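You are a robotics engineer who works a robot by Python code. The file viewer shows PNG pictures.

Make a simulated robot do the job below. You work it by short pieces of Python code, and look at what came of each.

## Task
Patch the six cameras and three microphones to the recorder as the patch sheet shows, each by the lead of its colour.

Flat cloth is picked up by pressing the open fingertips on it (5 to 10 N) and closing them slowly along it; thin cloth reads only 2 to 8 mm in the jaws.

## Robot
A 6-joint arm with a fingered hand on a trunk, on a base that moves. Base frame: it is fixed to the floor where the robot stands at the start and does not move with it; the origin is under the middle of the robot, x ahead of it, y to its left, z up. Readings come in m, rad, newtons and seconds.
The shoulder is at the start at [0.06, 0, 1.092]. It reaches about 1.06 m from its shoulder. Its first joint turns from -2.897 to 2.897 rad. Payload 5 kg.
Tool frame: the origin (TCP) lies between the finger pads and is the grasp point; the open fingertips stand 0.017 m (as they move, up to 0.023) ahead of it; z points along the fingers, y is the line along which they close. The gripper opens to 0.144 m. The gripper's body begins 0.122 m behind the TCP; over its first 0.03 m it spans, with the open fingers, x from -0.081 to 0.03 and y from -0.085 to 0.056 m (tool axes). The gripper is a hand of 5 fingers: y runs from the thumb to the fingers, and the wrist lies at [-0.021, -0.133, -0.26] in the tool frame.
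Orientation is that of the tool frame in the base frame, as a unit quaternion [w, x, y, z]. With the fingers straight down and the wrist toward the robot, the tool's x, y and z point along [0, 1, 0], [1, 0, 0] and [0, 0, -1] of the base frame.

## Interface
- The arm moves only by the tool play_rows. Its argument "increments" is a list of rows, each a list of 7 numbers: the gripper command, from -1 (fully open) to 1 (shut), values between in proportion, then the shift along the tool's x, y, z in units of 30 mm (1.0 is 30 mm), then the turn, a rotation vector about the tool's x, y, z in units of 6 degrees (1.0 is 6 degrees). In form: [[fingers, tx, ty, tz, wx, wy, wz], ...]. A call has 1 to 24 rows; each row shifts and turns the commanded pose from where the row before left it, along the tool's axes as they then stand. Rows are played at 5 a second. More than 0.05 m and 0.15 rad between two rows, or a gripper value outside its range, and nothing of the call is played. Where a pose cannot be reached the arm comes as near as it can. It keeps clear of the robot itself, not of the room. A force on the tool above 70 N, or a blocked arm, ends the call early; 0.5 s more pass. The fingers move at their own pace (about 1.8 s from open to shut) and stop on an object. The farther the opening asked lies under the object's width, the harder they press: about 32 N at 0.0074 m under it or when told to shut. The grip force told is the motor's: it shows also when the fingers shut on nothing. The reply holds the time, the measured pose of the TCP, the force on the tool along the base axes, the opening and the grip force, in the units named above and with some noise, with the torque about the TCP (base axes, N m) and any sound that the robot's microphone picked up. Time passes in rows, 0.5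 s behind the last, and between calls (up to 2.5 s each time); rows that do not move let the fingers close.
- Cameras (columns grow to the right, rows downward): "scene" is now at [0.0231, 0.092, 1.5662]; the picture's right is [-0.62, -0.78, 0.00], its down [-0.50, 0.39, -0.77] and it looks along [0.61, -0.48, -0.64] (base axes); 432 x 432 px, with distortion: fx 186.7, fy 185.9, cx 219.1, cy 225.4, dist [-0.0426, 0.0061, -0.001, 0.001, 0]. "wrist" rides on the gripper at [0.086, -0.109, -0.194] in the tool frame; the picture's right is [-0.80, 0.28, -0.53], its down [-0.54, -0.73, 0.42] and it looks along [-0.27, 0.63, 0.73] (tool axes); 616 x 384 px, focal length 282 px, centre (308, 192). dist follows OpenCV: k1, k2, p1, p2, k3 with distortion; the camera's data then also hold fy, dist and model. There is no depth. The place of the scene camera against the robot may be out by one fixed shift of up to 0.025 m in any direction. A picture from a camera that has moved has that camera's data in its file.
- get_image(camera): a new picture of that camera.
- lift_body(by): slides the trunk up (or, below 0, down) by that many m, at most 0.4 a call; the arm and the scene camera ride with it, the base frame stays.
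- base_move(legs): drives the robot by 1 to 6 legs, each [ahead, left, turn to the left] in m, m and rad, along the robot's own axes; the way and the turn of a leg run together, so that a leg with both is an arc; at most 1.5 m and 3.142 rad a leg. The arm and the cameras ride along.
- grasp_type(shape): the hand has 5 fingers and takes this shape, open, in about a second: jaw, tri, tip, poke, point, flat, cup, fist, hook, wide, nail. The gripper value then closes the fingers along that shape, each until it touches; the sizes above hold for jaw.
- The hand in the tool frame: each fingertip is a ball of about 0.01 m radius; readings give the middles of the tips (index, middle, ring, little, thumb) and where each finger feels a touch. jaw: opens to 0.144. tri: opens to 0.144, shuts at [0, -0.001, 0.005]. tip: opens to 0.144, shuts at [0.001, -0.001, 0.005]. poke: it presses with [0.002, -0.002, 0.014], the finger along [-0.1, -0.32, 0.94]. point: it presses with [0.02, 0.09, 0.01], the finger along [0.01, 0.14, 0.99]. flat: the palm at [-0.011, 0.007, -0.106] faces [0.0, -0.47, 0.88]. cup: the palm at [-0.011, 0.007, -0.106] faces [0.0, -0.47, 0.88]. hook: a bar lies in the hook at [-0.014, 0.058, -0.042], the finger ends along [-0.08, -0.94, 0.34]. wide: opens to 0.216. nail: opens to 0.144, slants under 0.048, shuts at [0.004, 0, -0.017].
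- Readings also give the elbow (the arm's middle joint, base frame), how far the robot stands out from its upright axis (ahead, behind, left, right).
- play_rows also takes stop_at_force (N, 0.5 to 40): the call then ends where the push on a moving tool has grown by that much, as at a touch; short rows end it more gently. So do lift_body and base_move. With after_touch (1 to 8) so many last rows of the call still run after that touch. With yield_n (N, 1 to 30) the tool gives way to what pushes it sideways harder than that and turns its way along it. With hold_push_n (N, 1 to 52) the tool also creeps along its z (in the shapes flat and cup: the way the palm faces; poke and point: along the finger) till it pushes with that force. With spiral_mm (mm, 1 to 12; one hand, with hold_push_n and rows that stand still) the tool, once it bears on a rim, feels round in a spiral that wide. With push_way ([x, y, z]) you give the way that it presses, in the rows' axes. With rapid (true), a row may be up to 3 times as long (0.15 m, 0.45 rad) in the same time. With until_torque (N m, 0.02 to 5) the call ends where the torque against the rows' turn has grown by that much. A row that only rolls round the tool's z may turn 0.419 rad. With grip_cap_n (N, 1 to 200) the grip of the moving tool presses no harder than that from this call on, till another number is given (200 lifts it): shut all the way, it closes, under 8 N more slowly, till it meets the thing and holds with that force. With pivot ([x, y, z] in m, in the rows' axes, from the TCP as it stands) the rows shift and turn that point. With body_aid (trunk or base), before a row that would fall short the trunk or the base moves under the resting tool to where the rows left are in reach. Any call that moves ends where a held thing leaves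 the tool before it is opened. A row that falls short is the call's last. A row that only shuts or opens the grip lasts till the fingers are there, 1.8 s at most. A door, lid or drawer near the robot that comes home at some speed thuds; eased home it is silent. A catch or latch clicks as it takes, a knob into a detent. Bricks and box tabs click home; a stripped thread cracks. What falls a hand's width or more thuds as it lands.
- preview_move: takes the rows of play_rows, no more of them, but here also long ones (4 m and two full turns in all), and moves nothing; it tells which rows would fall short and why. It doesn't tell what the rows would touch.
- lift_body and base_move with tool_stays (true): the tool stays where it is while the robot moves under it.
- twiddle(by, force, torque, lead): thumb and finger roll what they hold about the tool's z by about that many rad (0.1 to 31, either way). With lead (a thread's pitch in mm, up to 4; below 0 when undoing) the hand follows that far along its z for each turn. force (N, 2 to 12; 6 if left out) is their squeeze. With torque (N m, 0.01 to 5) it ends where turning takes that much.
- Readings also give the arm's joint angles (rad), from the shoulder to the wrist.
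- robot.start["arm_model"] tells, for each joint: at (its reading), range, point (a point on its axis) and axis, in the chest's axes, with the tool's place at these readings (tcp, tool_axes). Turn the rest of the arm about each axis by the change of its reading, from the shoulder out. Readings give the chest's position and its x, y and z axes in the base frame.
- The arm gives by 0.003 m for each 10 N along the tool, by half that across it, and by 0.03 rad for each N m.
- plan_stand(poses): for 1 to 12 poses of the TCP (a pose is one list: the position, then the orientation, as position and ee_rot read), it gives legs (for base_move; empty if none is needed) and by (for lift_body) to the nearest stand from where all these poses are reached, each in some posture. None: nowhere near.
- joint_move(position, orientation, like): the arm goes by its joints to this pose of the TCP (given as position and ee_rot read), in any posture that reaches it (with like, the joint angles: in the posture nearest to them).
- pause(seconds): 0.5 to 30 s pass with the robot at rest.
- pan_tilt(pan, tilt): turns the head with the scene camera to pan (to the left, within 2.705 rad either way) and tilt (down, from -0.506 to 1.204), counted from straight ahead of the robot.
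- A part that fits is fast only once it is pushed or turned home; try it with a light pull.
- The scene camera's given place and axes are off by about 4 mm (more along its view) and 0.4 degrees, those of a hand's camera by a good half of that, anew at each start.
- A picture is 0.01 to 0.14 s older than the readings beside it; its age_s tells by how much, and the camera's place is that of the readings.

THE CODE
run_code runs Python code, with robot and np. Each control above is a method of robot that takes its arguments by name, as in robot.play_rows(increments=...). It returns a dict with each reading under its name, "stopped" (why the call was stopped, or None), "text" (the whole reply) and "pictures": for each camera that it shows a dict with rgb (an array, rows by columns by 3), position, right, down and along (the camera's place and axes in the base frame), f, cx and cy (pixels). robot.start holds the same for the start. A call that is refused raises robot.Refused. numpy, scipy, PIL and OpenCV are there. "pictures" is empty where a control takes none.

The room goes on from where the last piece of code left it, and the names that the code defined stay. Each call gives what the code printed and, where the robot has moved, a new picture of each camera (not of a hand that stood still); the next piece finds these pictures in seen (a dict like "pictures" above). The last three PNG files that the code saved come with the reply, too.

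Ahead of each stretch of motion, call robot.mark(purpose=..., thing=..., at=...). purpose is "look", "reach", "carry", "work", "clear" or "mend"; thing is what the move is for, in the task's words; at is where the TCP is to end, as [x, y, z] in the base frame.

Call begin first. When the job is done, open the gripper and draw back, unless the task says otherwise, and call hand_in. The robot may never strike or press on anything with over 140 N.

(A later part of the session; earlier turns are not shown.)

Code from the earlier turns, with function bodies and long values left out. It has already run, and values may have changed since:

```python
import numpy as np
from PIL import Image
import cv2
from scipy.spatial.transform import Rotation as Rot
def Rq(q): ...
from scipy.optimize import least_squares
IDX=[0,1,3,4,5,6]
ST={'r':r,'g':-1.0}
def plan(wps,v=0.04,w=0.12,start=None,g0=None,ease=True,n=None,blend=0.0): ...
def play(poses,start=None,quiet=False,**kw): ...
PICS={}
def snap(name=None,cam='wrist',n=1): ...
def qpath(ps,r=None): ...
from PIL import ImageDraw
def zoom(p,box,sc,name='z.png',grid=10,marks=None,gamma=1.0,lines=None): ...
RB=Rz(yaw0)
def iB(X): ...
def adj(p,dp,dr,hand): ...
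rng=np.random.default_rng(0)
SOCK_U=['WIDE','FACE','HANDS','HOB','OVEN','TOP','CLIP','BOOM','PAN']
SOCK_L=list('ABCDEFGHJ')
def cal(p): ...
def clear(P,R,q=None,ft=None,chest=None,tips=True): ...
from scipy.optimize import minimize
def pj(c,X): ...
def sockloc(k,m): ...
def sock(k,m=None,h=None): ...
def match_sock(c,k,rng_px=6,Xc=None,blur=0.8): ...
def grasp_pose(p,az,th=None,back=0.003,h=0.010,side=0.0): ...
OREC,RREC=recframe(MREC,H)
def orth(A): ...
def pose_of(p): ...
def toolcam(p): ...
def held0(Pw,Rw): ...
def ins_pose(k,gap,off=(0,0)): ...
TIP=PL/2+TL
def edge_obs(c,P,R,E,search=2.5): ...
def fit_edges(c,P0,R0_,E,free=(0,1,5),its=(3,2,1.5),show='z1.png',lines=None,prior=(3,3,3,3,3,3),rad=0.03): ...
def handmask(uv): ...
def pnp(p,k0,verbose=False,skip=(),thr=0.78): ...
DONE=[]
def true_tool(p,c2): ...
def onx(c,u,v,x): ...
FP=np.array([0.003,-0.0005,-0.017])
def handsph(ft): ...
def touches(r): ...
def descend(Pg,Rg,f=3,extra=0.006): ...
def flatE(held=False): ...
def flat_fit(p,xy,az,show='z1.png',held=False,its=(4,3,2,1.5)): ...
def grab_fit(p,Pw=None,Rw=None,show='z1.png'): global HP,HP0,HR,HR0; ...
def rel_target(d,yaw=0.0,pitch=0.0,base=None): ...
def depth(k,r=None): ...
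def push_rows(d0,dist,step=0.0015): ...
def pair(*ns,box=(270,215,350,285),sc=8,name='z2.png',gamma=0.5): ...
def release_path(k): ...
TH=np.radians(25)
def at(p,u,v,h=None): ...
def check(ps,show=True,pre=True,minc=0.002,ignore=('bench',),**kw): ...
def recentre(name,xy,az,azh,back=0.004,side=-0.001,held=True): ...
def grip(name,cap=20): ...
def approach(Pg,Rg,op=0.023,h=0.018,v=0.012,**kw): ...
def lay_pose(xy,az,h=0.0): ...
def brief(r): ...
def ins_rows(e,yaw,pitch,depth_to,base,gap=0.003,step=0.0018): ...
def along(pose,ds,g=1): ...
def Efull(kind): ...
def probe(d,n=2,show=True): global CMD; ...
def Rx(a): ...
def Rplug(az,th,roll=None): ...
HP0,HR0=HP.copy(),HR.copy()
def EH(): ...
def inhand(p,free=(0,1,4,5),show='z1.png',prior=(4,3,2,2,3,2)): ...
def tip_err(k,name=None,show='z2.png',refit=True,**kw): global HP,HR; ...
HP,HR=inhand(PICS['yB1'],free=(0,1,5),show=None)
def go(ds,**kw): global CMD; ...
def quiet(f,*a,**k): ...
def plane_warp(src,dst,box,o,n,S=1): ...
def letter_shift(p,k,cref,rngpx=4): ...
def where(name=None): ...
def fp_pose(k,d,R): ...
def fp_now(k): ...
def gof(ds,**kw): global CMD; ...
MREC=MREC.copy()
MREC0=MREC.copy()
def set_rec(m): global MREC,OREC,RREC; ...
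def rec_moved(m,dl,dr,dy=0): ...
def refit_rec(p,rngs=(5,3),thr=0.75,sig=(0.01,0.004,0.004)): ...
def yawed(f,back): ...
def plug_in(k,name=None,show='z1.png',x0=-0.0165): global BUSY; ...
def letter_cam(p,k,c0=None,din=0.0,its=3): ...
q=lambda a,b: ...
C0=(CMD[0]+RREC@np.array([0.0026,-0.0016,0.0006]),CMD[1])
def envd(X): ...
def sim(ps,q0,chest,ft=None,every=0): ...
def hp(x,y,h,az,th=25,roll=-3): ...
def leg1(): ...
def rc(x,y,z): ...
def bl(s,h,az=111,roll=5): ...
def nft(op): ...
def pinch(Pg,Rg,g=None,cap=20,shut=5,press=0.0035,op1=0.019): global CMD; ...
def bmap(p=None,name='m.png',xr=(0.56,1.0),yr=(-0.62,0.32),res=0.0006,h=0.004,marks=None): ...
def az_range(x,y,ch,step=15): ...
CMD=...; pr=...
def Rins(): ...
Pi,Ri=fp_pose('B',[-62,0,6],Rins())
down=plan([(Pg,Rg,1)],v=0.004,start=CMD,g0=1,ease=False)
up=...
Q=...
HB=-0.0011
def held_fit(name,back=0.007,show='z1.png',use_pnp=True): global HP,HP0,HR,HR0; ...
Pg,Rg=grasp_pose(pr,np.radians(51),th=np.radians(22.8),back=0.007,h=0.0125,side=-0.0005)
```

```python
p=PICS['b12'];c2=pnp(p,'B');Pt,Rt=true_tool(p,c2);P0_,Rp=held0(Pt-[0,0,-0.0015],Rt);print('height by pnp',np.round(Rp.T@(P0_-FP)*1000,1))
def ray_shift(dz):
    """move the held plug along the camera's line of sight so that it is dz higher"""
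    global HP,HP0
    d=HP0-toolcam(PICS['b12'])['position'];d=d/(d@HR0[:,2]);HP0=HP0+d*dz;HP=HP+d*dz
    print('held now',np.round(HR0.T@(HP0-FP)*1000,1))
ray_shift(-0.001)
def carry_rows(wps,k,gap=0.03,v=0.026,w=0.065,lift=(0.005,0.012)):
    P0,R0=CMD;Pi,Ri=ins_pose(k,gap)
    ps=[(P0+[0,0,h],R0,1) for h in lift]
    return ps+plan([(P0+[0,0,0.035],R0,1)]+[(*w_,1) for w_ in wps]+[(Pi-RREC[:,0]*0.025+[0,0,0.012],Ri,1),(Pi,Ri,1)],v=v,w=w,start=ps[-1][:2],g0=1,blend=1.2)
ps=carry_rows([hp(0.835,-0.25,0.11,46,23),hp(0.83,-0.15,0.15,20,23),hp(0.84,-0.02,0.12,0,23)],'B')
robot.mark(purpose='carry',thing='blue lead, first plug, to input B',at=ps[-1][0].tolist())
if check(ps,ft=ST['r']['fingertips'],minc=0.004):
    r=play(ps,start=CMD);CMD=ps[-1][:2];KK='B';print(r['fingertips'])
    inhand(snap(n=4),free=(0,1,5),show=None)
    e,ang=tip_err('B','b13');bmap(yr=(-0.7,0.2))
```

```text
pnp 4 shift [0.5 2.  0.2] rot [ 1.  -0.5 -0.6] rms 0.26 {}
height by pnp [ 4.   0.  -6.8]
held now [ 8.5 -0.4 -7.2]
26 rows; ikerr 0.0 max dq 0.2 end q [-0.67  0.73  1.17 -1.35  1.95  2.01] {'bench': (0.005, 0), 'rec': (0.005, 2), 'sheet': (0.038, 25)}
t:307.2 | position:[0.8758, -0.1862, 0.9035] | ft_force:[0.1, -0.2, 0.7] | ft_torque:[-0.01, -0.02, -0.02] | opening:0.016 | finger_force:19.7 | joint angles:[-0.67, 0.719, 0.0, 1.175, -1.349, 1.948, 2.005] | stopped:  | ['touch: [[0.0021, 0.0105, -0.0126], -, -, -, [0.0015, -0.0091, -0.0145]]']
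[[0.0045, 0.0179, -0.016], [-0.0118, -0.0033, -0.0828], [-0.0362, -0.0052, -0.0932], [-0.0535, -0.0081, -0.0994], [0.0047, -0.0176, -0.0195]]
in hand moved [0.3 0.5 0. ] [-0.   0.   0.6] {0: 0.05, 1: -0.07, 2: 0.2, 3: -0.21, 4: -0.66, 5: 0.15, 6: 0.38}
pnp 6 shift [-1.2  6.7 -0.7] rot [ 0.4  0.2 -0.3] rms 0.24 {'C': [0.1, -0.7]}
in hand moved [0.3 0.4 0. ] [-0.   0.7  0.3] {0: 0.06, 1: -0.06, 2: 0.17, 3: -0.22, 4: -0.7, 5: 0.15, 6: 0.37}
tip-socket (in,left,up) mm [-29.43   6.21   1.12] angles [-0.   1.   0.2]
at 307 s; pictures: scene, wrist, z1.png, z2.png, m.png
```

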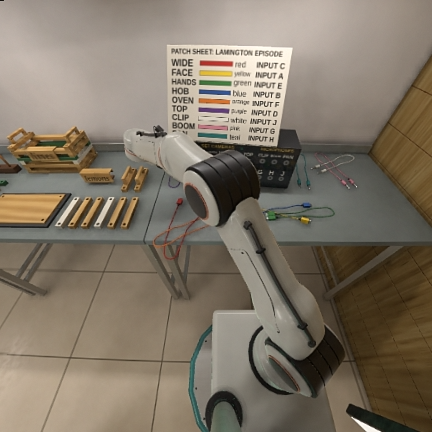

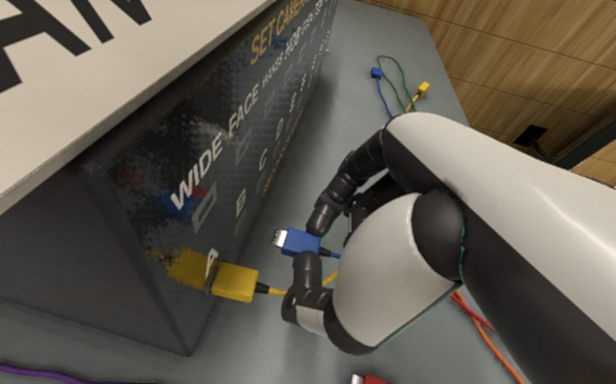

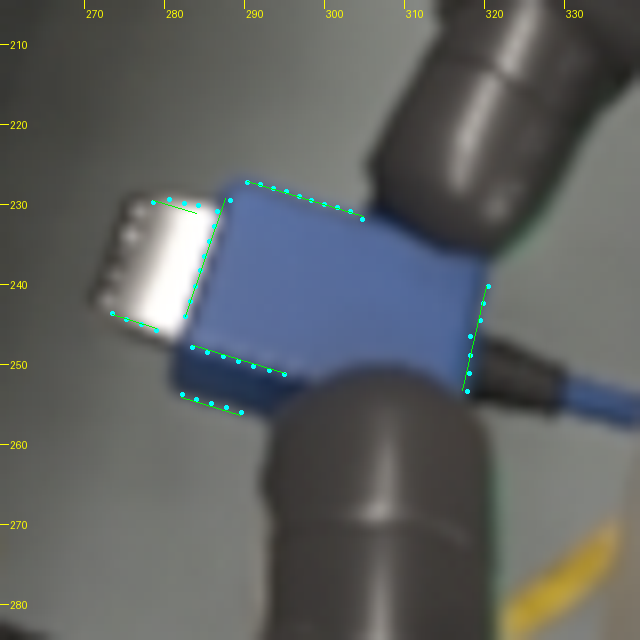

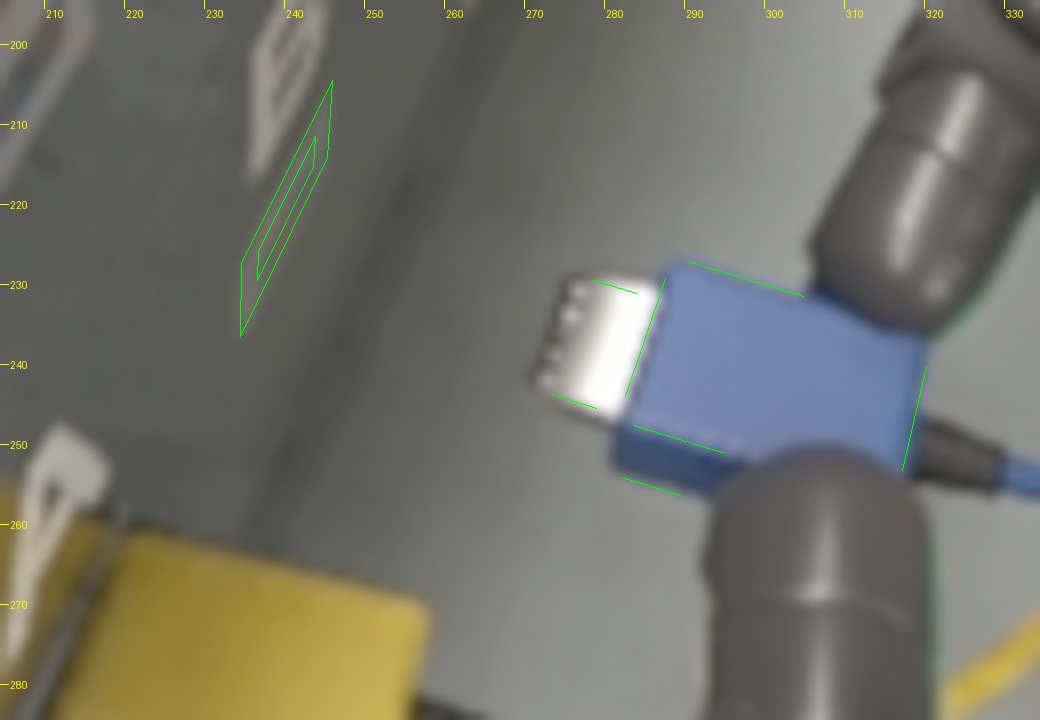

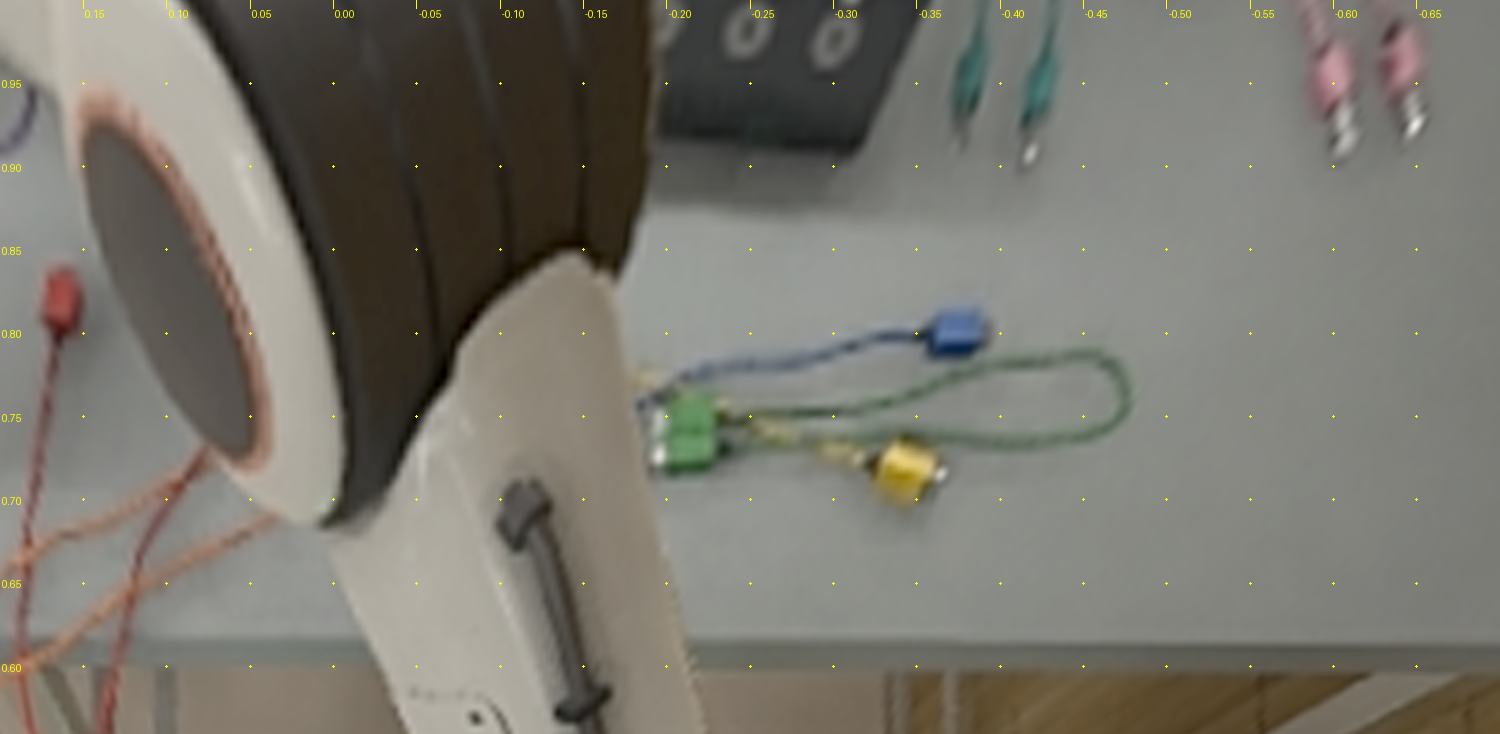

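```python
set_rec(rec_moved(MREC,0.001,0,-0.0065))
p=snap('b13',n=8);refit_rec(p,rngs=(3,),thr=0.75,sig=(0.003,0.003,0.004))
HP,HR=inhand(p,free=(0,1,5),show=None)
e,ang=tip_err('B','b13',refit=False,verbose=True)
c,q_=letter_cam(p,'B');Pt,Rt=true_tool(p,c);print('by letter',np.round(RREC.T@(Pt+Rt@(HP+HR[:,0]*TIP)-sock('B'))*1000,1),q_)
print('FP',np.round(fp_now('B'),1))
```

```text
11 ['WIDE', 'FACE', 'HOB', 'OVEN', 'TOP', 'B', 'C', 'D', 'E', 'F', 'H'] [-1.2  0.4  0.  -0.1  0.2  1.7  0.7  1.1 -0.5] rms 0.26
recorder since start: left end [34.   2.2] right end -4.7 yaw -4.65
in hand moved [ 0.3  0.4 -0. ] [ 0.  -0.   0.5] {0: 0.07, 1: -0.07, 2: 0.21, 3: -0.2, 4: -0.63, 5: 0.18, 6: 0.36}
pnp 9 shift [ 0.1 -0.9 -1.4] rot [ 0.9  1.6 -0.6] rms 0.24 {'WIDE': [-0.0, 0.0], 'FACE': [-0.1, 0.6], 'OVEN': [-0.1, -0.0], 'TOP': [0.1, -0.3], 'B': [0.2, -0.2], 'C': [0.2, -0.2], 'D': [-0.2, 0.5], 'E': [-0.1, 0.3], 'F': [0.0, 0.1]}
tip-socket (in,left,up) mm [-28.89   5.11   0.78] angles [-0.1  0.3  0.3]
by letter [-29.3   6.4   1.9] 0.9382058715156062
FP [-61.    6.8   7.7]
at 307 s; pictures: z2.png
```

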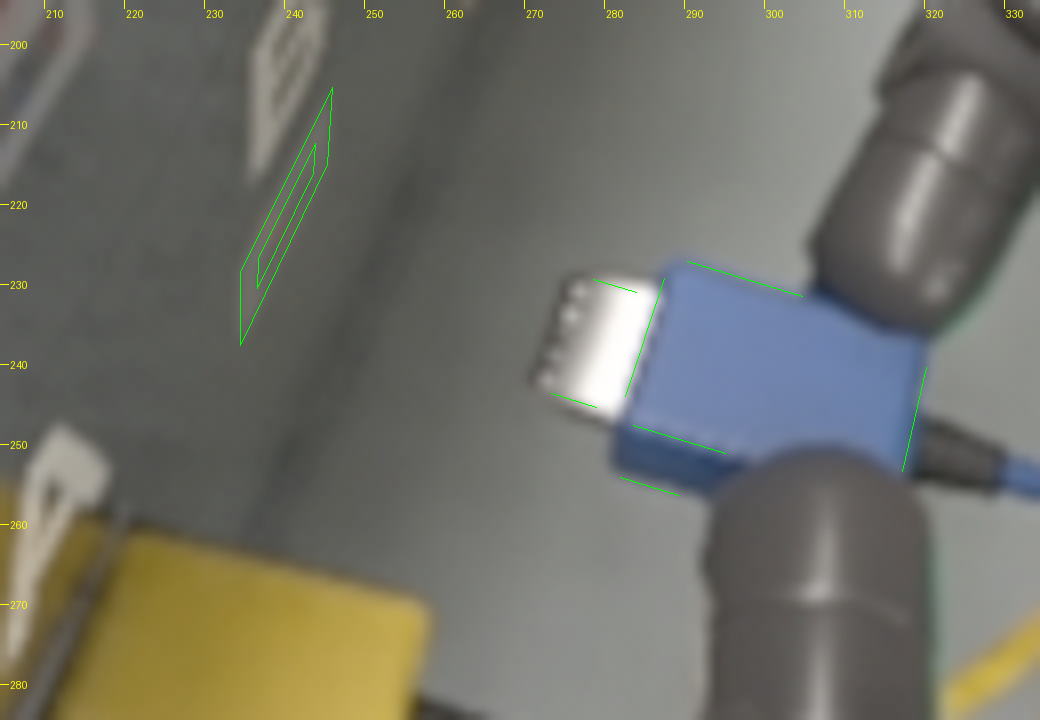

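```python
print({k:np.round(iB(cal(p_)['position']),2).tolist() for k,p_ in PICS.items() if 'dist' not in p_ and k[0]=='w'})
Mk=MREC.copy();DK=list(DONE);DONE.clear();SRC={}
for n,p_ in PICS.items():
    if 'dist' in p_ or not(n[0]=='w' or n in('yA6','yA7','yA8','yA9','yA10','y2l','b10','b11','b12')): continue
    set_rec(rec_moved(Mk,0,0,0.0055) if n[0]=='b' else MREC0);c=cal(p_)
    if (c['position']-OREC)@RREC[:,0]>-0.07: continue
    obs=[]
    for k in SOCK_U+SOCK_L:
        X=sock(k);u_=pj(c,X)[0]
        if (X-c['position'])@c['along']<0.03 or handmask(u_+[8,0]) or not(5<u_[0]<610 and 5<u_[1]<378): continue
        o=match_sock(c,k,rng_px=6)
        if o and o[1]>0.85: obs.append((k,o[0]))
    if len(obs)<5: continue
    X=np.array([sock(k) for k,_ in obs]);U=np.array([u_ for _,u_ in obs])
    o=least_squares(lambda x:np.r_[((pj(adj(c,x[:3]*1e-3,x[3:]*1e-3,True),X)-U)/0.15).ravel(),x[:3]/4,x[3:]/5],np.zeros(6),loss='cauchy');c2=adj(c,o.x[:3]*1e-3,o.x[3:]*1e-3,True)
    SRC[n]=(c2,OREC.copy(),RREC.copy(),[k for k,_ in obs]);print(n,len(obs),np.round(np.sqrt(((pj(c2,X)-U)**2).mean()),2),np.round(RREC.T@(c2['position']-OREC),3),[k for k,_ in obs])
set_rec(Mk);DONE.extend(DK)
```

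```text
{'w0': [0.13, 0.49, 1.47], 'w1': [0.42, 0.11, 1.45], 'w2': [0.59, -0.31, 1.45], 'w3': [0.53, 0.0, 1.49], 'w4': [0.88, -0.32, 1.49], 'w5': [0.82, -0.31, 1.33], 'w6': [0.81, -0.32, 1.35], 'w7': [0.8, -0.26, 1.58], 'w8': [1.07, -0.07, 1.53], 'w9': [1.07, -0.07, 1.53], 'w10': [0.79, 0.09, 1.48], 'w11': [0.83, 0.14, 1.2], 'w12': [0.9, 0.16, 1.11], 'w13': [0.9, 0.15, 1.11], 'w14': [0.9, 0.16, 1.08], 'w15': [0.9, 0.16, 1.08], 'w16': [0.9, 0.15, 1.11], 'w17': [0.85, 0.14, 1.12], 'w18': [0.85, 0.14, 1.12], 'w19': [0.9, 0.14, 1.08], 'w20': [0.9, 0.14, 1.07], 'w21': [0.91, 0.14, 1.07], 'w22': [0.9, 0.14, 1.07], 'w23': [0.89, 0.18, 1.07], 'w24': [0.89, 0.18, 1.07], 'w25': [0.89, 0.18, 1.07], 'w26': [0.86, 0.12, 1.11], 'w27': [0.89, 0.12, 1.11], 'w28': [0.9, 0.12, 1.11], 'w29': [0.9, 0.12, 1.11], 'w30': [0.9, 0.12, 1.12], 'w31': [0.9, 0.13, 1.11], 'w32': [0.9, 0.12, 1.11], 'w33': [0.9, 0.12, 1.11], 'w34': [0.9, 0.12, 1.11], 'w35': [0.87, -0.01, 1.11], 'w36': [0.87, -0.01, 1.08], 'w37': [0.87, -0.01, 1.07], 'w38': [0.89, 0.12, 1.13], 'w39': [0.88, 0.12, 1.11], 'w40': [0.83, 0.27, 1.06], 'w41': [0.61, -0.63, 1.14], 'w42': [0.6, -0.64, 1.08]}
w1 10 0.09 [-0.501 -0.057  0.59 ] ['WIDE', 'FACE', 'HANDS', 'HOB', 'OVEN', 'A', 'B', 'C', 'D', 'E']
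w3 7 0.05 [-0.387 -0.163  0.629] ['WIDE', 'FACE', 'HANDS', 'HOB', 'A', 'B', 'C']
w5 6 0.33 [-0.098 -0.474  0.474] ['WIDE', 'FACE', 'HANDS', 'OVEN', 'TOP', 'F']
w6 5 2.02 [-0.099 -0.473  0.487] ['FACE', 'HANDS', 'OVEN', 'F', 'G']
w11 15 0.11 [-0.099 -0.015  0.338] ['FACE', 'HANDS', 'HOB', 'OVEN', 'TOP', 'CLIP', 'BOOM', 'PAN', 'B', 'C', 'D', 'E', 'F', 'G', 'J']
w17 13 0.22 [-0.078 -0.014  0.262] ['FACE', 'HOB', 'OVEN', 'TOP', 'CLIP', 'BOOM', 'PAN', 'B', 'C', 'D', 'E', 'F', 'H']
w18 14 0.22 [-0.078 -0.014  0.262] ['FACE', 'HOB', 'OVEN', 'TOP', 'CLIP', 'BOOM', 'PAN', 'B', 'C', 'D', 'E', 'F', 'H', 'J']
y2l 14 0.08 [-0.24  -0.604  0.391] ['HOB', 'OVEN', 'TOP', 'CLIP', 'BOOM', 'PAN', 'B', 'C', 'D', 'E', 'F', 'G', 'H', 'J']
yA9 6 0.21 [-0.082  0.044  0.198] ['WIDE', 'FACE', 'A', 'B', 'H', 'J']
yA10 6 0.16 [-0.082  0.045  0.199] ['WIDE', 'FACE', 'A', 'B', 'H', 'J']
b10 11 0.06 [-0.203 -0.562  0.387] ['OVEN', 'TOP', 'CLIP', 'BOOM', 'PAN', 'D', 'E', 'F', 'G', 'H', 'J']
b11 7 0.27 [-0.157 -0.374  0.226] ['CLIP', 'BOOM', 'PAN', 'F', 'G', 'H', 'J']
at 307 s; pictures: none, as the robot has not moved
```

```python
RAY=np.array([0,0.47,0.88]);PERP=np.array([0,0.88,-0.47])
def enter(e,yaw=0.0,pitch=0.0,depth_to=0.0028):
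    """from the hover (tip error e) to a light touch in the mouth; C0 becomes the pose with the tip at the panel"""
    global CMD,C0
    base=CMD;D=-e[0];out=[]
    for f,fl in((0.2,0.35),(0.5,0.8),(0.75,1),(0.9,1)):
        out.append((*rel_target([D*f,-e[1]*fl,-e[2]*fl],yaw*fl,pitch*fl,base),1))
    C0=rel_target([D,-e[1],-e[2]],yaw,pitch,base)
    out+=[(C0[0]+RREC[:,0]*d,C0[1],1) for d in(-0.001,0.001,depth_to,depth_to,depth_to)]
    robot.mark(purpose='work',thing=WHAT,at=out[-1][0].tolist())
    r=play(out,start=CMD,quiet=True);CMD=out[-1][:2];return report()
def report(name='t',show=True):
    r=ST['r'];F=RREC.T@np.array(r.get('mean force',r['ft_force']));p=snap(name,n=5);out={'F':F}
    Pn,Rn,info=fit_edges(toolcam(p),HP,HR,[EH()[0],EH()[2],EH()[6]],free=(0,1,5),show=None,its=(4,2,1.5),prior=(6,)*6)
    try:
        c,q_=letter_cam(p,KK);Pt,Rt=true_tool(p,c);e=RREC.T@(Pt+Rt@(Pn+Rn[:,0]*TIP)-sock(KK))*1000
        out['e']=e;txt=f'tip by letter {np.round(e,1)} perp {e@PERP:.1f} along {e@RAY:.1f} ({q_:.2f})'
    except Exception as ex: txt='no letter'
    print('F',np.round(F,1),txt,'| slip',np.round(HR.T@(Pn-HP)*1000,1),'| FP',np.round(fp_now(KK),1),r['finger_force'],[l for l in r['text'].split('\n') if 'heard' in l or 'touch:' in l],(r['stopped'] or '')[:30])
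    if show: zoom(p,(235,195,345,300),9,'z1.png',gamma=0.45)
    return out
WHAT='blue plug into input B'
o=enter(np.array([-0.0291,0.0058,0.0010]))
```

```text
F [-7.7 -0.4  2.6] tip by letter [-1.4  6.4  0.6] perp 5.4 along 3.5 (0.80) | slip [-1.1  1.7  0. ] | FP [-31.1   1.3   7. ] 20.0 ['touch: [[0.0014, 0.0111, -0.0137], -, -, -, [0.0025, -0.0179, -0.0155]]']
at 309 s; pictures: scene, wrist, z1.png
```

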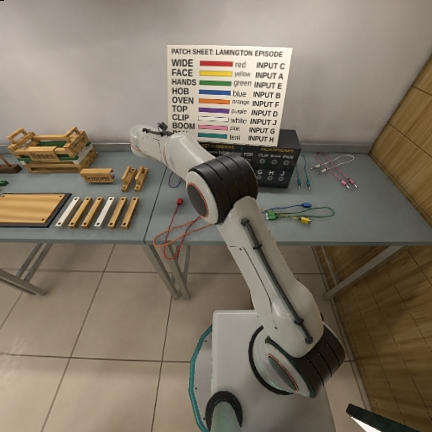

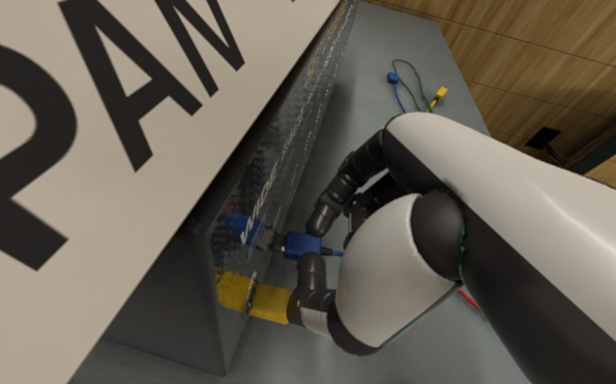

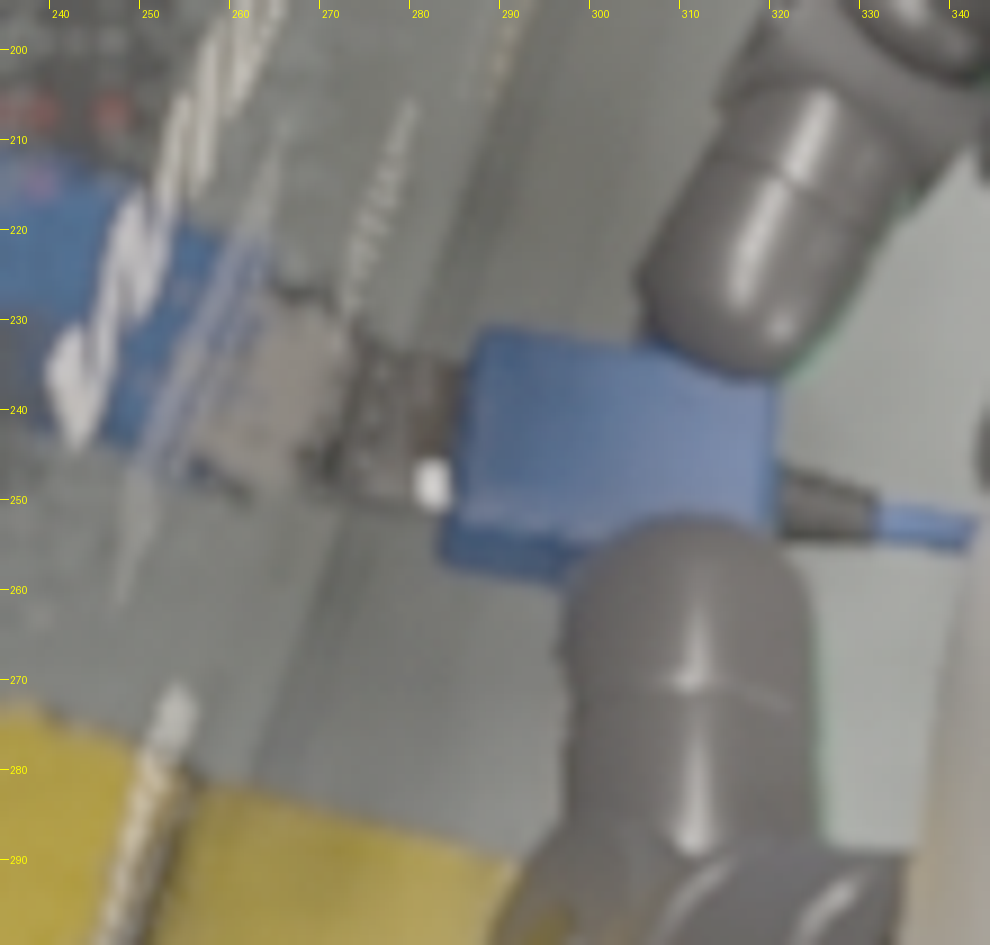

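```python
Pn,Rn=rel_target([-0.024,0,0],np.radians(3),np.radians(4.5),C0)
ps=[(C0[0]-RREC[:,0]*0.005,C0[1],1)]+plan([(Pn,Rn,1)],n=4,start=(C0[0]-RREC[:,0]*0.005,C0[1]),g0=1)
robot.mark(purpose='mend',thing=WHAT,at=Pn.tolist())
print({k:round(v,3) for k,v in clear(Pn+RREC[:,0]*0.03,Rn).items() if v<0.05})
r=play(ps,start=CMD);CMD=ps[-1][:2];print(r['fingertips'])
def measure(name,free=(0,1,5),**kw):
    global HP,HR
    p=snap(name,n=8);HP,HR=inhand(p,free=free,prior=(4,3,2,2,3,5))
    e,ang=tip_err(KK,name,refit=False,**kw)
    c,q_=letter_cam(p,KK);Pt,Rt=true_tool(p,c);el=RREC.T@(Pt+Rt@(HP+HR[:,0]*TIP)-sock(KK))
    r=ST['r'];P2,R2=np.array(r['position']),Rq(r['ee_rot']);er=RREC.T@(P2+R2@(HP+HR[:,0]*TIP)-sock(KK))
    al=0.5*e@RAY+0.25*el@RAY+0.25*er@RAY;pe=(0.75*el+0.25*e)@PERP if q_>0.8 else e@PERP
    E_=np.array([(e[0]+el[0])/2,0,0])+al*RAY+pe*PERP
    print('letter',np.round(el*1000,1),round(q_,2),'reading',np.round(er*1000,1),'=> use',np.round(E_*1000,1));return E_,ang
e,ang=measure('b14');inhand(PICS['b14'],free=(0,1,4,5),prior=(4,3,2,2,4,4),show=None);
```

```text
{'rec': 0.014, 'sheet': 0.0}
t:310.5 | position:[0.8762, -0.1962, 0.9051] | ft_force:[0.1, 0.7, 0.3] | ft_torque:[-0.03, 0.0, 0.01] | opening:0.0141 | finger_force:20.5 | joint angles:[-0.642, 0.716, 0.0, 1.161, -1.33, 1.944, 1.887] | stopped:  | ['touch: [[0.0029, 0.0111, -0.0147], -, -, -, [0.0036, -0.0086, -0.0162]]']
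[[0.0054, 0.0169, -0.0158], [-0.0118, -0.0033, -0.0828], [-0.0362, -0.0052, -0.0932], [-0.0535, -0.0081, -0.0994], [0.0021, -0.0175, -0.0194]]
in hand moved [0.  1.4 0. ] [-0.   0.   4.2] {0: 0.05, 1: -0.02, 2: 0.28, 3: -0.14, 4: -0.75, 5: 0.23, 6: 0.39}
pnp 5 shift [ 1.5 -3.5 -0.1] rot [-0.6  0.1  0.2] rms 1.4 {'E': [0.1, -1.3], 'G': [4.2, 0.5]}
tip-socket (in,left,up) mm [-24.18  -0.37  -1.85] angles [-0.2  4.7  6.9]
letter [-24.6   0.9   0.1] 0.92 reading [-25.3   2.4  -1.8] => use [-24.4   0.2  -1.1]
in hand moved [-0.1  1.3 -0. ] [0.  0.8 3.9] {0: 0.04, 1: 0.0, 2: 0.19, 3: -0.15, 4: -0.77, 5: 0.21, 6: 0.41}
at 310 s; pictures: scene, wrist, z1.png, z2.png
```

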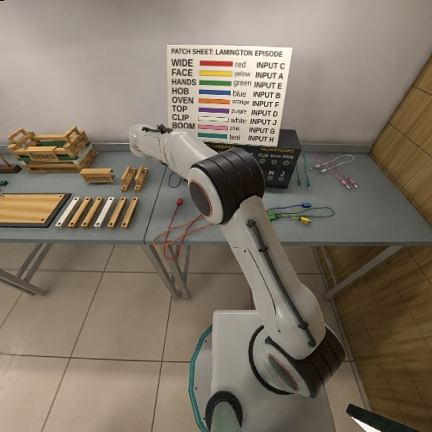

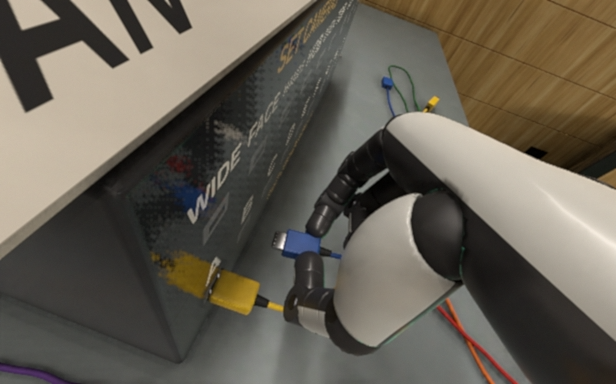

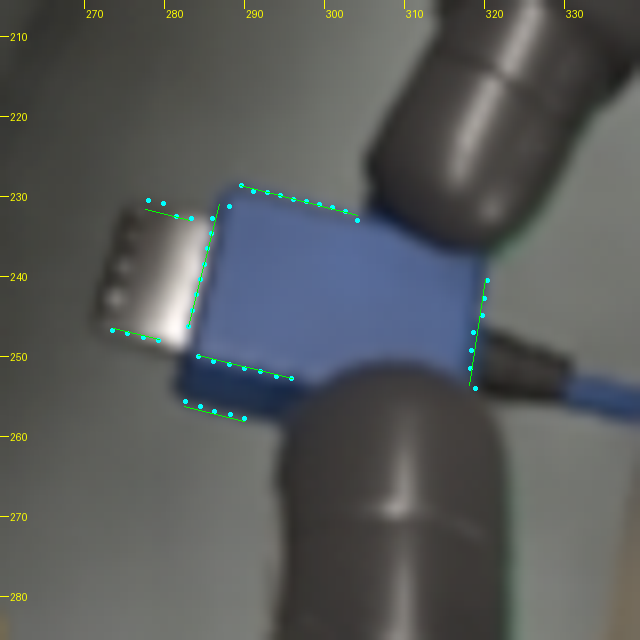

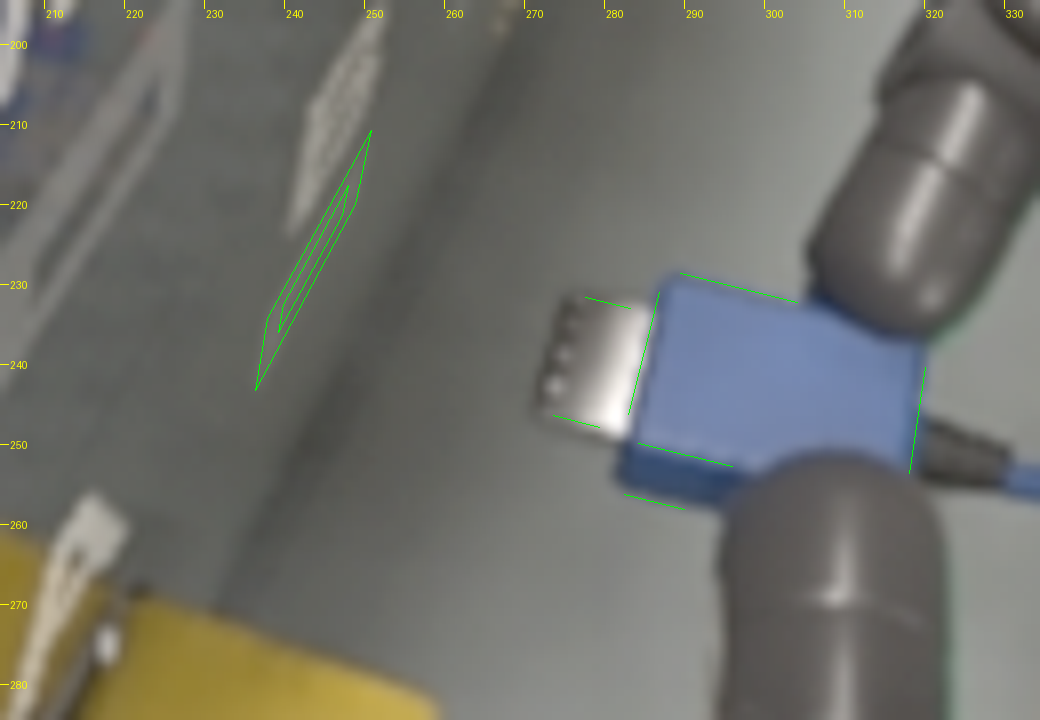

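```python
RES=0.00025;TY=np.arange(0,0.4766,RES);TZ=np.arange(0.2,0,-RES)
def panel_tex(n):
    c2,o,R,_=SRC[n];X=o-TY[None,:,None]*R[:,1]+TZ[:,None,None]*R[:,2]
    uv=pj(c2,X.reshape(-1,3)).reshape(len(TZ),len(TY),2).astype(np.float32);z=(X-c2['position'])@c2['along'];uv[z<0.01]=-10
    return cv2.remap(c2['rgb'],uv[...,0],uv[...,1],cv2.INTER_CUBIC)
TEX={n:panel_tex(n) for n in('w1','w11','w17','y2l','yA10','b10','b11')}
W=Image.new('RGB',(1906,1600));d=ImageDraw.Draw(W)
for i,(n,t) in enumerate(TEX.items()):
    W.paste(Image.fromarray((255*(t/255.)**0.7).astype(np.uint8)).resize((953,400)),((i%2)*953,(i//2)*400));d.text(((i%2)*953+5,(i//2)*400+5),n,fill=(0,255,255))
W.save('z1.png')
S=handsph(ST['r']['fingertips']);X=Pn+RREC[:,0]*0.03+S[:,:3]@Rn.T;dd=envd(X)['sheet']-S[:,3];print([(S[j].round(3).tolist(),round(dd[j],3)) for j in np.argsort(dd)[:3]])
```

```text
[([0.088, -0.115, -0.202, 0.029], np.float64(0.0)), ([0.08, -0.115, -0.205, 0.01], np.float64(0.027)), ([0.008, -0.06, -0.135, 0.025], np.float64(0.037))]
at 310 s; pictures: z1.png
```

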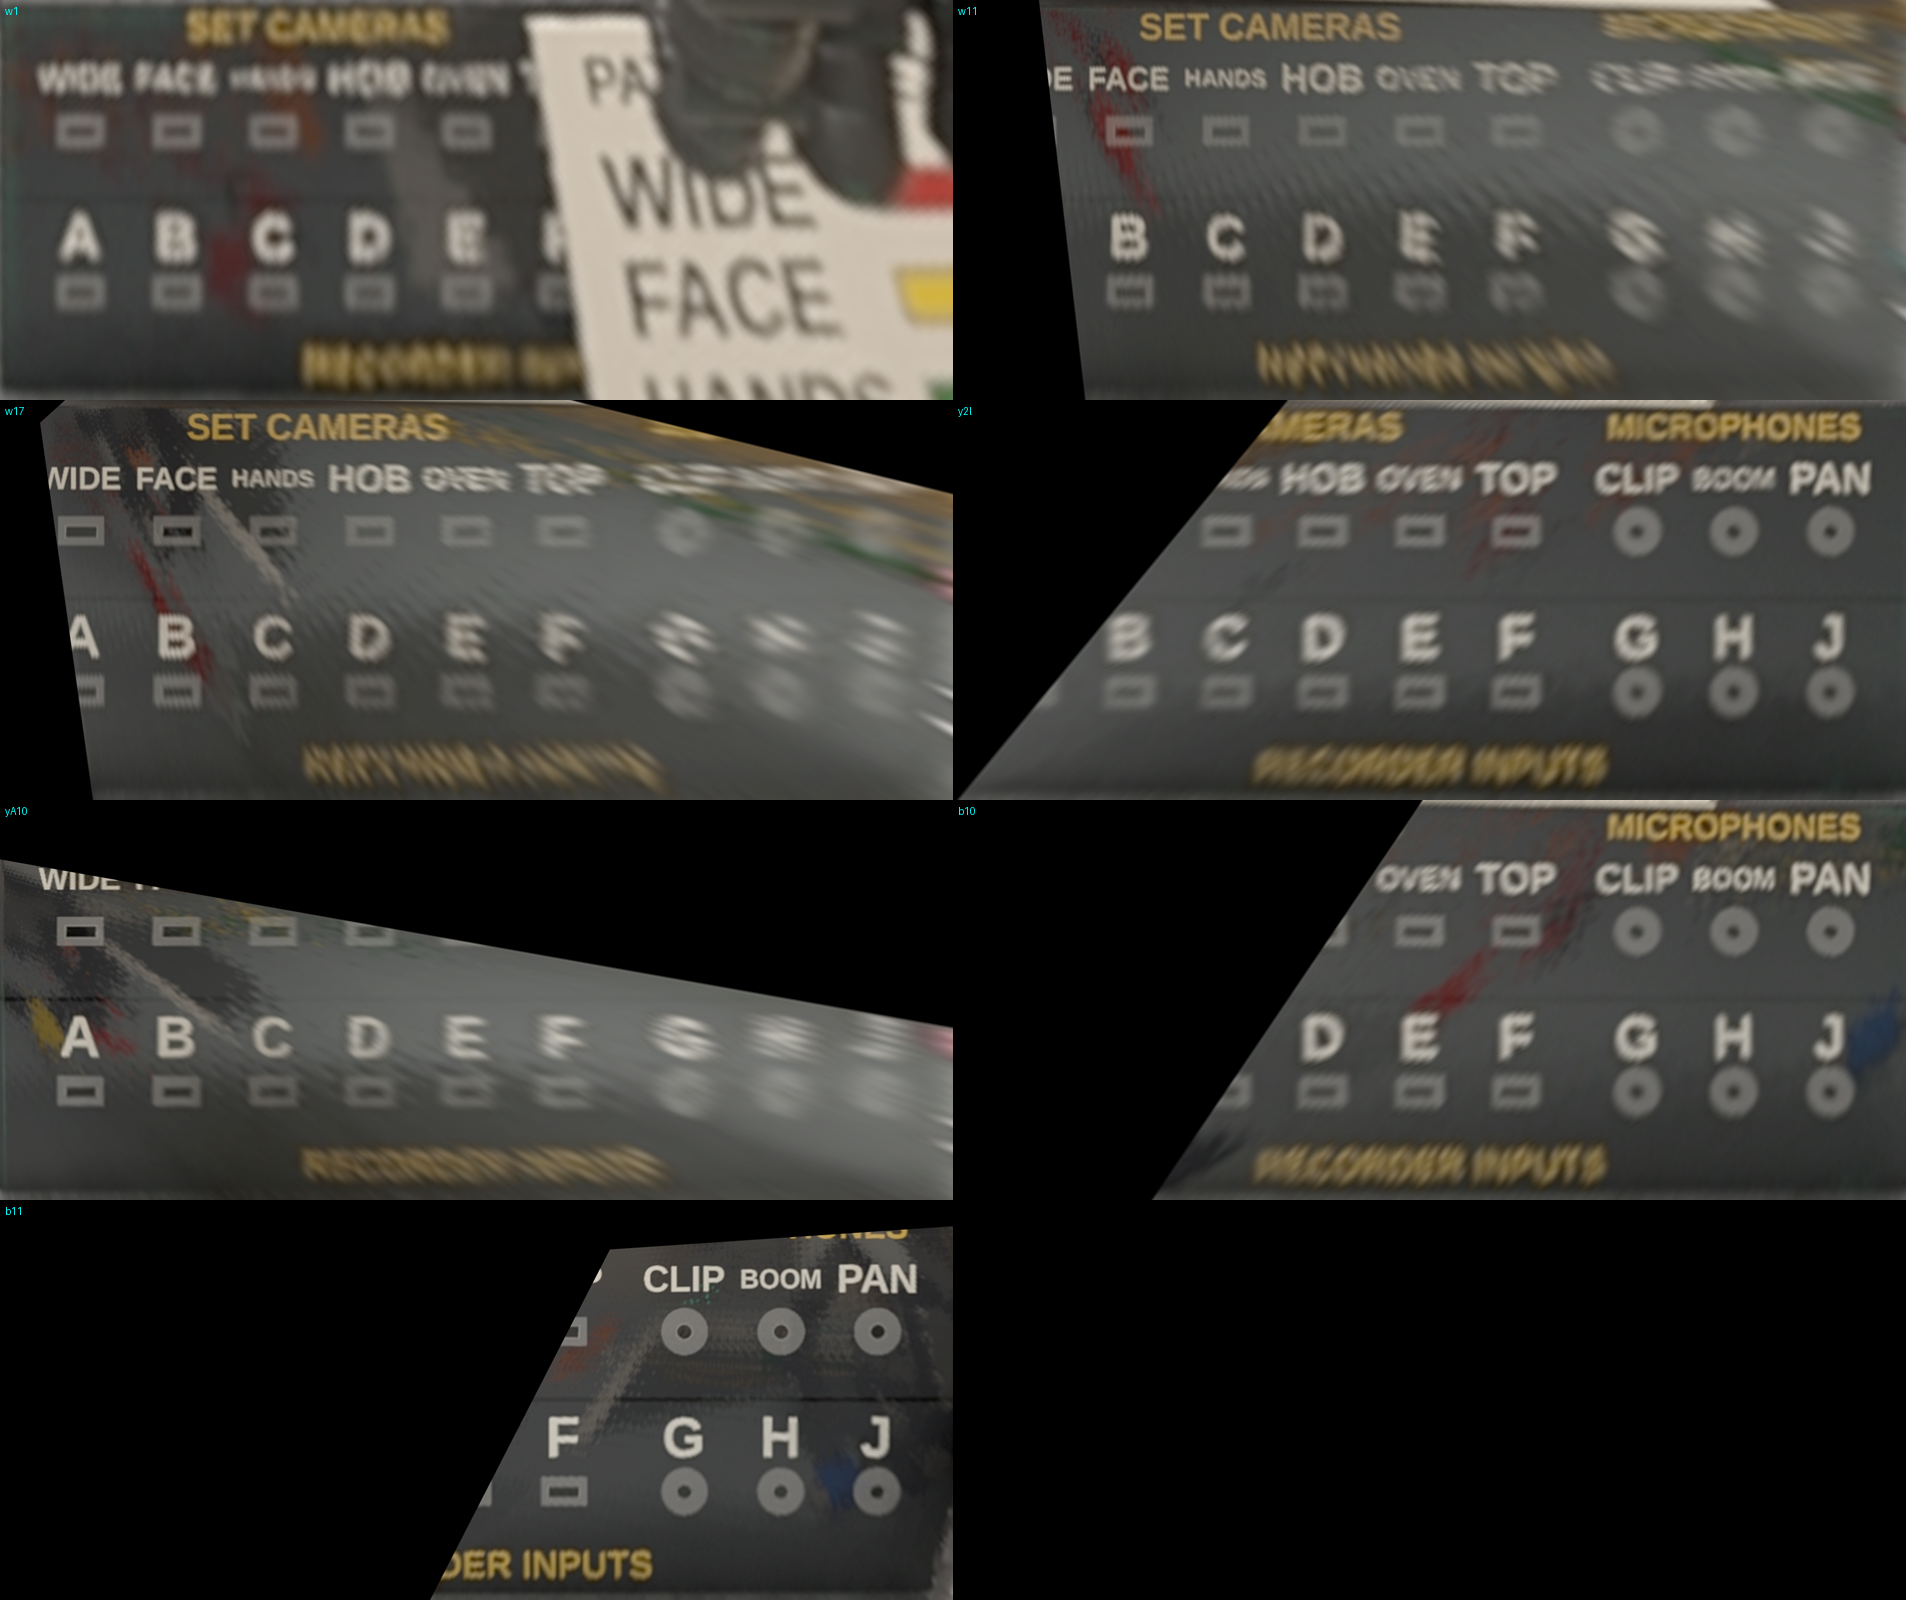

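```python
LAB={};TPL=np.zeros((len(TZ),len(TY)),np.float32)
srcs=dict(WIDE='w17',FACE='w17',HANDS='w17',HOB='w17',OVEN='b10',TOP='b10',CLIP='b11',BOOM='b11',PAN='b11',A='yA10',B='yA10',C='yA10',D='b10',E='b10',F='b11',G='b11',H='b11',J='b11')
def put(name,n,y0,y1,z0,z1,yellow=False):
    i0,i1=int((0.2-z1)/RES),int((0.2-z0)/RES);j0,j1=int(y0/RES),int(y1/RES);t=TEX[n][i0:i1,j0:j1].astype(np.float32)
    if name=='WIDE': t2=TEX['yA10'][i0:i1,j0:j1].astype(np.float32);bad=cv2.dilate((t.sum(2)<60).astype(np.uint8),np.ones((9,9)))>0;t[bad]=t2[bad]
    g=(t[...,0]+t[...,1])/2 if yellow else t[...,1:].mean(2);lo=np.percentile(g[g>20],30);hi=np.percentile(g,97)
    TPL[i0:i1,j0:j1]=np.clip(((g-lo)/(hi-lo)-0.15)/0.75,0,1);LAB[name]=(y0,y1,z0,z1)
for k,n in srcs.items():
    l_=sockloc(k,MREC0);y=-l_[1];z=l_[2]
    if k in SOCK_U: put(k,n,y-0.0228,y+0.0228,z+0.016,z+0.036)
    else: put(k,n,y-0.015,y+0.015,z+0.0135,z+0.040)
put('SET','w17',0.09,0.124,0.177,0.196,True);put('CAM','w17',0.126,0.228,0.177,0.196,True);put('MIC','b10',0.322,0.458,0.177,0.196,True);put('REC','y2l',0.147,0.332,0.005,0.03,True)
Image.fromarray((TPL*255).astype(np.uint8)).resize((1430,600)).save('z1.png')
from scipy.interpolate import RectBivariateSpline
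def label_surfaces(p,c,rg=5,S=3):
    g=p['rgb'][...,:2].astype(np.float32).min(2);g=g-cv2.GaussianBlur(g,(0,0),3);out=[];Hh,Ww=g.shape
    for k,(y0,y1,z0,z1) in LAB.items():
        cor=np.array([OREC-y*RREC[:,1]+z*RREC[:,2] for y in(y0,y1) for z in(z0,z1)])
        if ((cor-c['position'])@c['along']).min()<0.02: continue
        uv=pj(c,cor);lo=np.floor(uv.min(0)).astype(int)-3;hi=np.ceil(uv.max(0)).astype(int)+4
        lo=np.maximum(lo,rg+1);hi=np.minimum(hi,[Ww-rg-2,Hh-rg-2])
        if (hi-lo).min()<6: continue
        U,V=np.meshgrid(np.arange(lo[0],hi[0],1/S),np.arange(lo[1],hi[1],1/S))
        SS=2;Uf,Vf=np.meshgrid(np.arange(U.shape[1]*SS)/(S*SS)+lo[0]-0.25/S,np.arange(U.shape[0]*SS)/(S*SS)+lo[1]-0.25/S)
        D=((Uf-c['cx'])/c['f'])[...,None]*c['right']+((Vf-c['cy'])/c['f'])[...,None]*c['down']+c['along']
        t=((OREC-c['position'])@RREC[:,0])/(D@RREC[:,0]);Y=(c['position']+D*t[...,None]-OREC)@RREC
        T=cv2.remap(TPL,(-Y[...,1]/RES).astype(np.float32),((0.2-Y[...,2])/RES).astype(np.float32),cv2.INTER_LINEAR);T[t<0]=0
        own=T*((-Y[...,1]>y0)&(-Y[...,1]<y1)&(Y[...,2]>z0)&(Y[...,2]<z1))
        T=cv2.resize(T,U.shape[::-1],interpolation=cv2.INTER_AREA);own=cv2.resize(own.astype(np.float32),U.shape[::-1],interpolation=cv2.INTER_AREA)
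        area=own.sum()/S/S
        if area<4: continue
        Tb=cv2.GaussianBlur(T,(0,0),0.75*S);Tb=Tb-cv2.GaussianBlur(Tb,(0,0),3*S);ob=cv2.GaussianBlur(own,(0,0),1.5*S);M=ob>0.08*ob.max()
        hm=((V>105)&(U+6>268+np.maximum(0,215-V)*0.95)&(V<345))|((U>294)&(V>200));keep=(M&~hm).sum()/M.sum();M=(M&~hm).astype(np.float32)
        if keep<0.6: continue
        Ub,Vb=np.meshgrid(np.arange(U.shape[1]+2*rg*S)/S+lo[0]-rg,np.arange(U.shape[0]+2*rg*S)/S+lo[1]-rg)
        I=cv2.remap(g,Ub.astype(np.float32),Vb.astype(np.float32),cv2.INTER_CUBIC);n_=M.sum();T0=(Tb-(Tb*M).sum()/n_)*M
        cc=lambda a,b:cv2.matchTemplate(a,b.astype(np.float32),cv2.TM_CCORR)
        C=cc(I,T0)/np.sqrt(np.maximum(cc(I*I,M)-cc(I,M)**2/n_,1e-3)*(T0**2).sum())
        w_=own*M;cen=(c['position']+D*t[...,None])[::SS,::SS];X=(cen*w_[...,None]).sum((0,1))/w_.sum()
        ax=np.arange(-rg*S,rg*S+1)/S
        out.append(dict(k=k,X=X,u=pj(c,X)[0],f=RectBivariateSpline(ax,ax,C),best=C.max(),n=n_/S/S,rg=rg))
    return out
def label_pnp(p,c0=None,sp=1.5,sr=2.5,rg=5,verbose=True,its=2):
    c0=c0 or cal(p);x=np.zeros(6)
    for it in range(its):
        c=adj(c0,x[:3]*1e-3,x[3:]*1e-3,True);L=[l_ for l_ in label_surfaces(p,c,rg if it==0 else 3) if l_['best']>0.6];X=np.array([l_['X'] for l_ in L]);U=np.array([l_['u'] for l_ in L])
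        def cors(x):
            d=pj(adj(c0,x[:3]*1e-3,x[3:]*1e-3,True),X)-U
            return np.array([l_['f'](np.clip(e[1],-l_['rg'],l_['rg']),np.clip(e[0],-l_['rg'],l_['rg']))[0,0] for l_,e in zip(L,d)])
        wt=np.array([min(l_['n'],250)/25 for l_ in L])
        cost=lambda x:0.5*((x[:3]/sp)**2).sum()+0.5*((x[3:]/sr)**2).sum()+0.5*(wt*np.log(1.03-np.clip(cors(x),0,1)**2)).sum()
        starts=[x]+([x+np.r_[rng.normal(0,sp,3),0,0,0] for _ in range(60)] if it==0 else [])
        starts=sorted(starts,key=cost)[:3];o=min((minimize(cost,s0,method='BFGS',options=dict(gtol=1e-2,eps=1e-3)) for s0 in starts),key=lambda o:o.fun);x=o.x
    c=adj(c0,x[:3]*1e-3,x[3:]*1e-3,True)
    if verbose: print('labels',' '.join(f"{l_['k']}:{v:.2f}" for l_,v in zip(L,cors(x))),'| shift',np.round(RREC.T@(c['position']-cal(p)['position'])*1000,1),'rot',np.round(x[3:],1))
    return c
for n,hp_ in(('b13',HP0),('b14',HP),('t',None)):
    c=label_pnp(PICS[n]);Pt,Rt=true_tool(PICS[n],c);Pw,Rw=pose_of(PICS[n]);print(n,'FP',np.round(RREC.T@(Pt+Rt@FP-sock('B'))*1000,1),'reading',np.round(RREC.T@(Pw+Rw@FP-sock('B'))*1000,1))
```

```text
labels WIDE:0.95 FACE:0.96 HANDS:0.89 HOB:0.89 OVEN:0.77 TOP:0.77 A:0.97 B:0.97 C:0.97 D:0.91 E:0.92 F:0.87 G:0.87 H:0.81 J:0.52 SET:0.96 CAM:0.90 REC:0.86 | shift [ 0.1 -1.4 -1.6] rot [-0.   1.2 -1.4]
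b13 FP [-60.7   4.7   7.9] reading [-60.5   6.2   9.4]
labels WIDE:0.95 FACE:0.94 HANDS:0.88 HOB:0.91 OVEN:0.86 TOP:0.90 CLIP:0.90 A:0.96 B:0.97 C:0.97 D:0.94 E:0.93 F:0.92 G:0.85 H:0.87 SET:0.92 CAM:0.90 REC:0.88 | shift [ 0.2 -3.6  0.9] rot [ 0.8 -5.4  1. ]
b14 FP [-54.8  -4.5   8.6] reading [-56.2  -1.    8. ]
labels WIDE:0.93 FACE:0.86 HANDS:0.78 HOB:0.87 OVEN:0.85 TOP:0.86 A:0.92 C:0.90 D:0.77 E:0.79 F:0.70 G:0.77 SET:0.76 CAM:0.79 REC:0.58 | shift [-0.4 -2.8 -0.6] rot [-0.7  1.  -0.7]
t FP [-31.7  -0.8   7.9] reading [-31.1   2.    8.5]
at 310 s; pictures: z1.png
```

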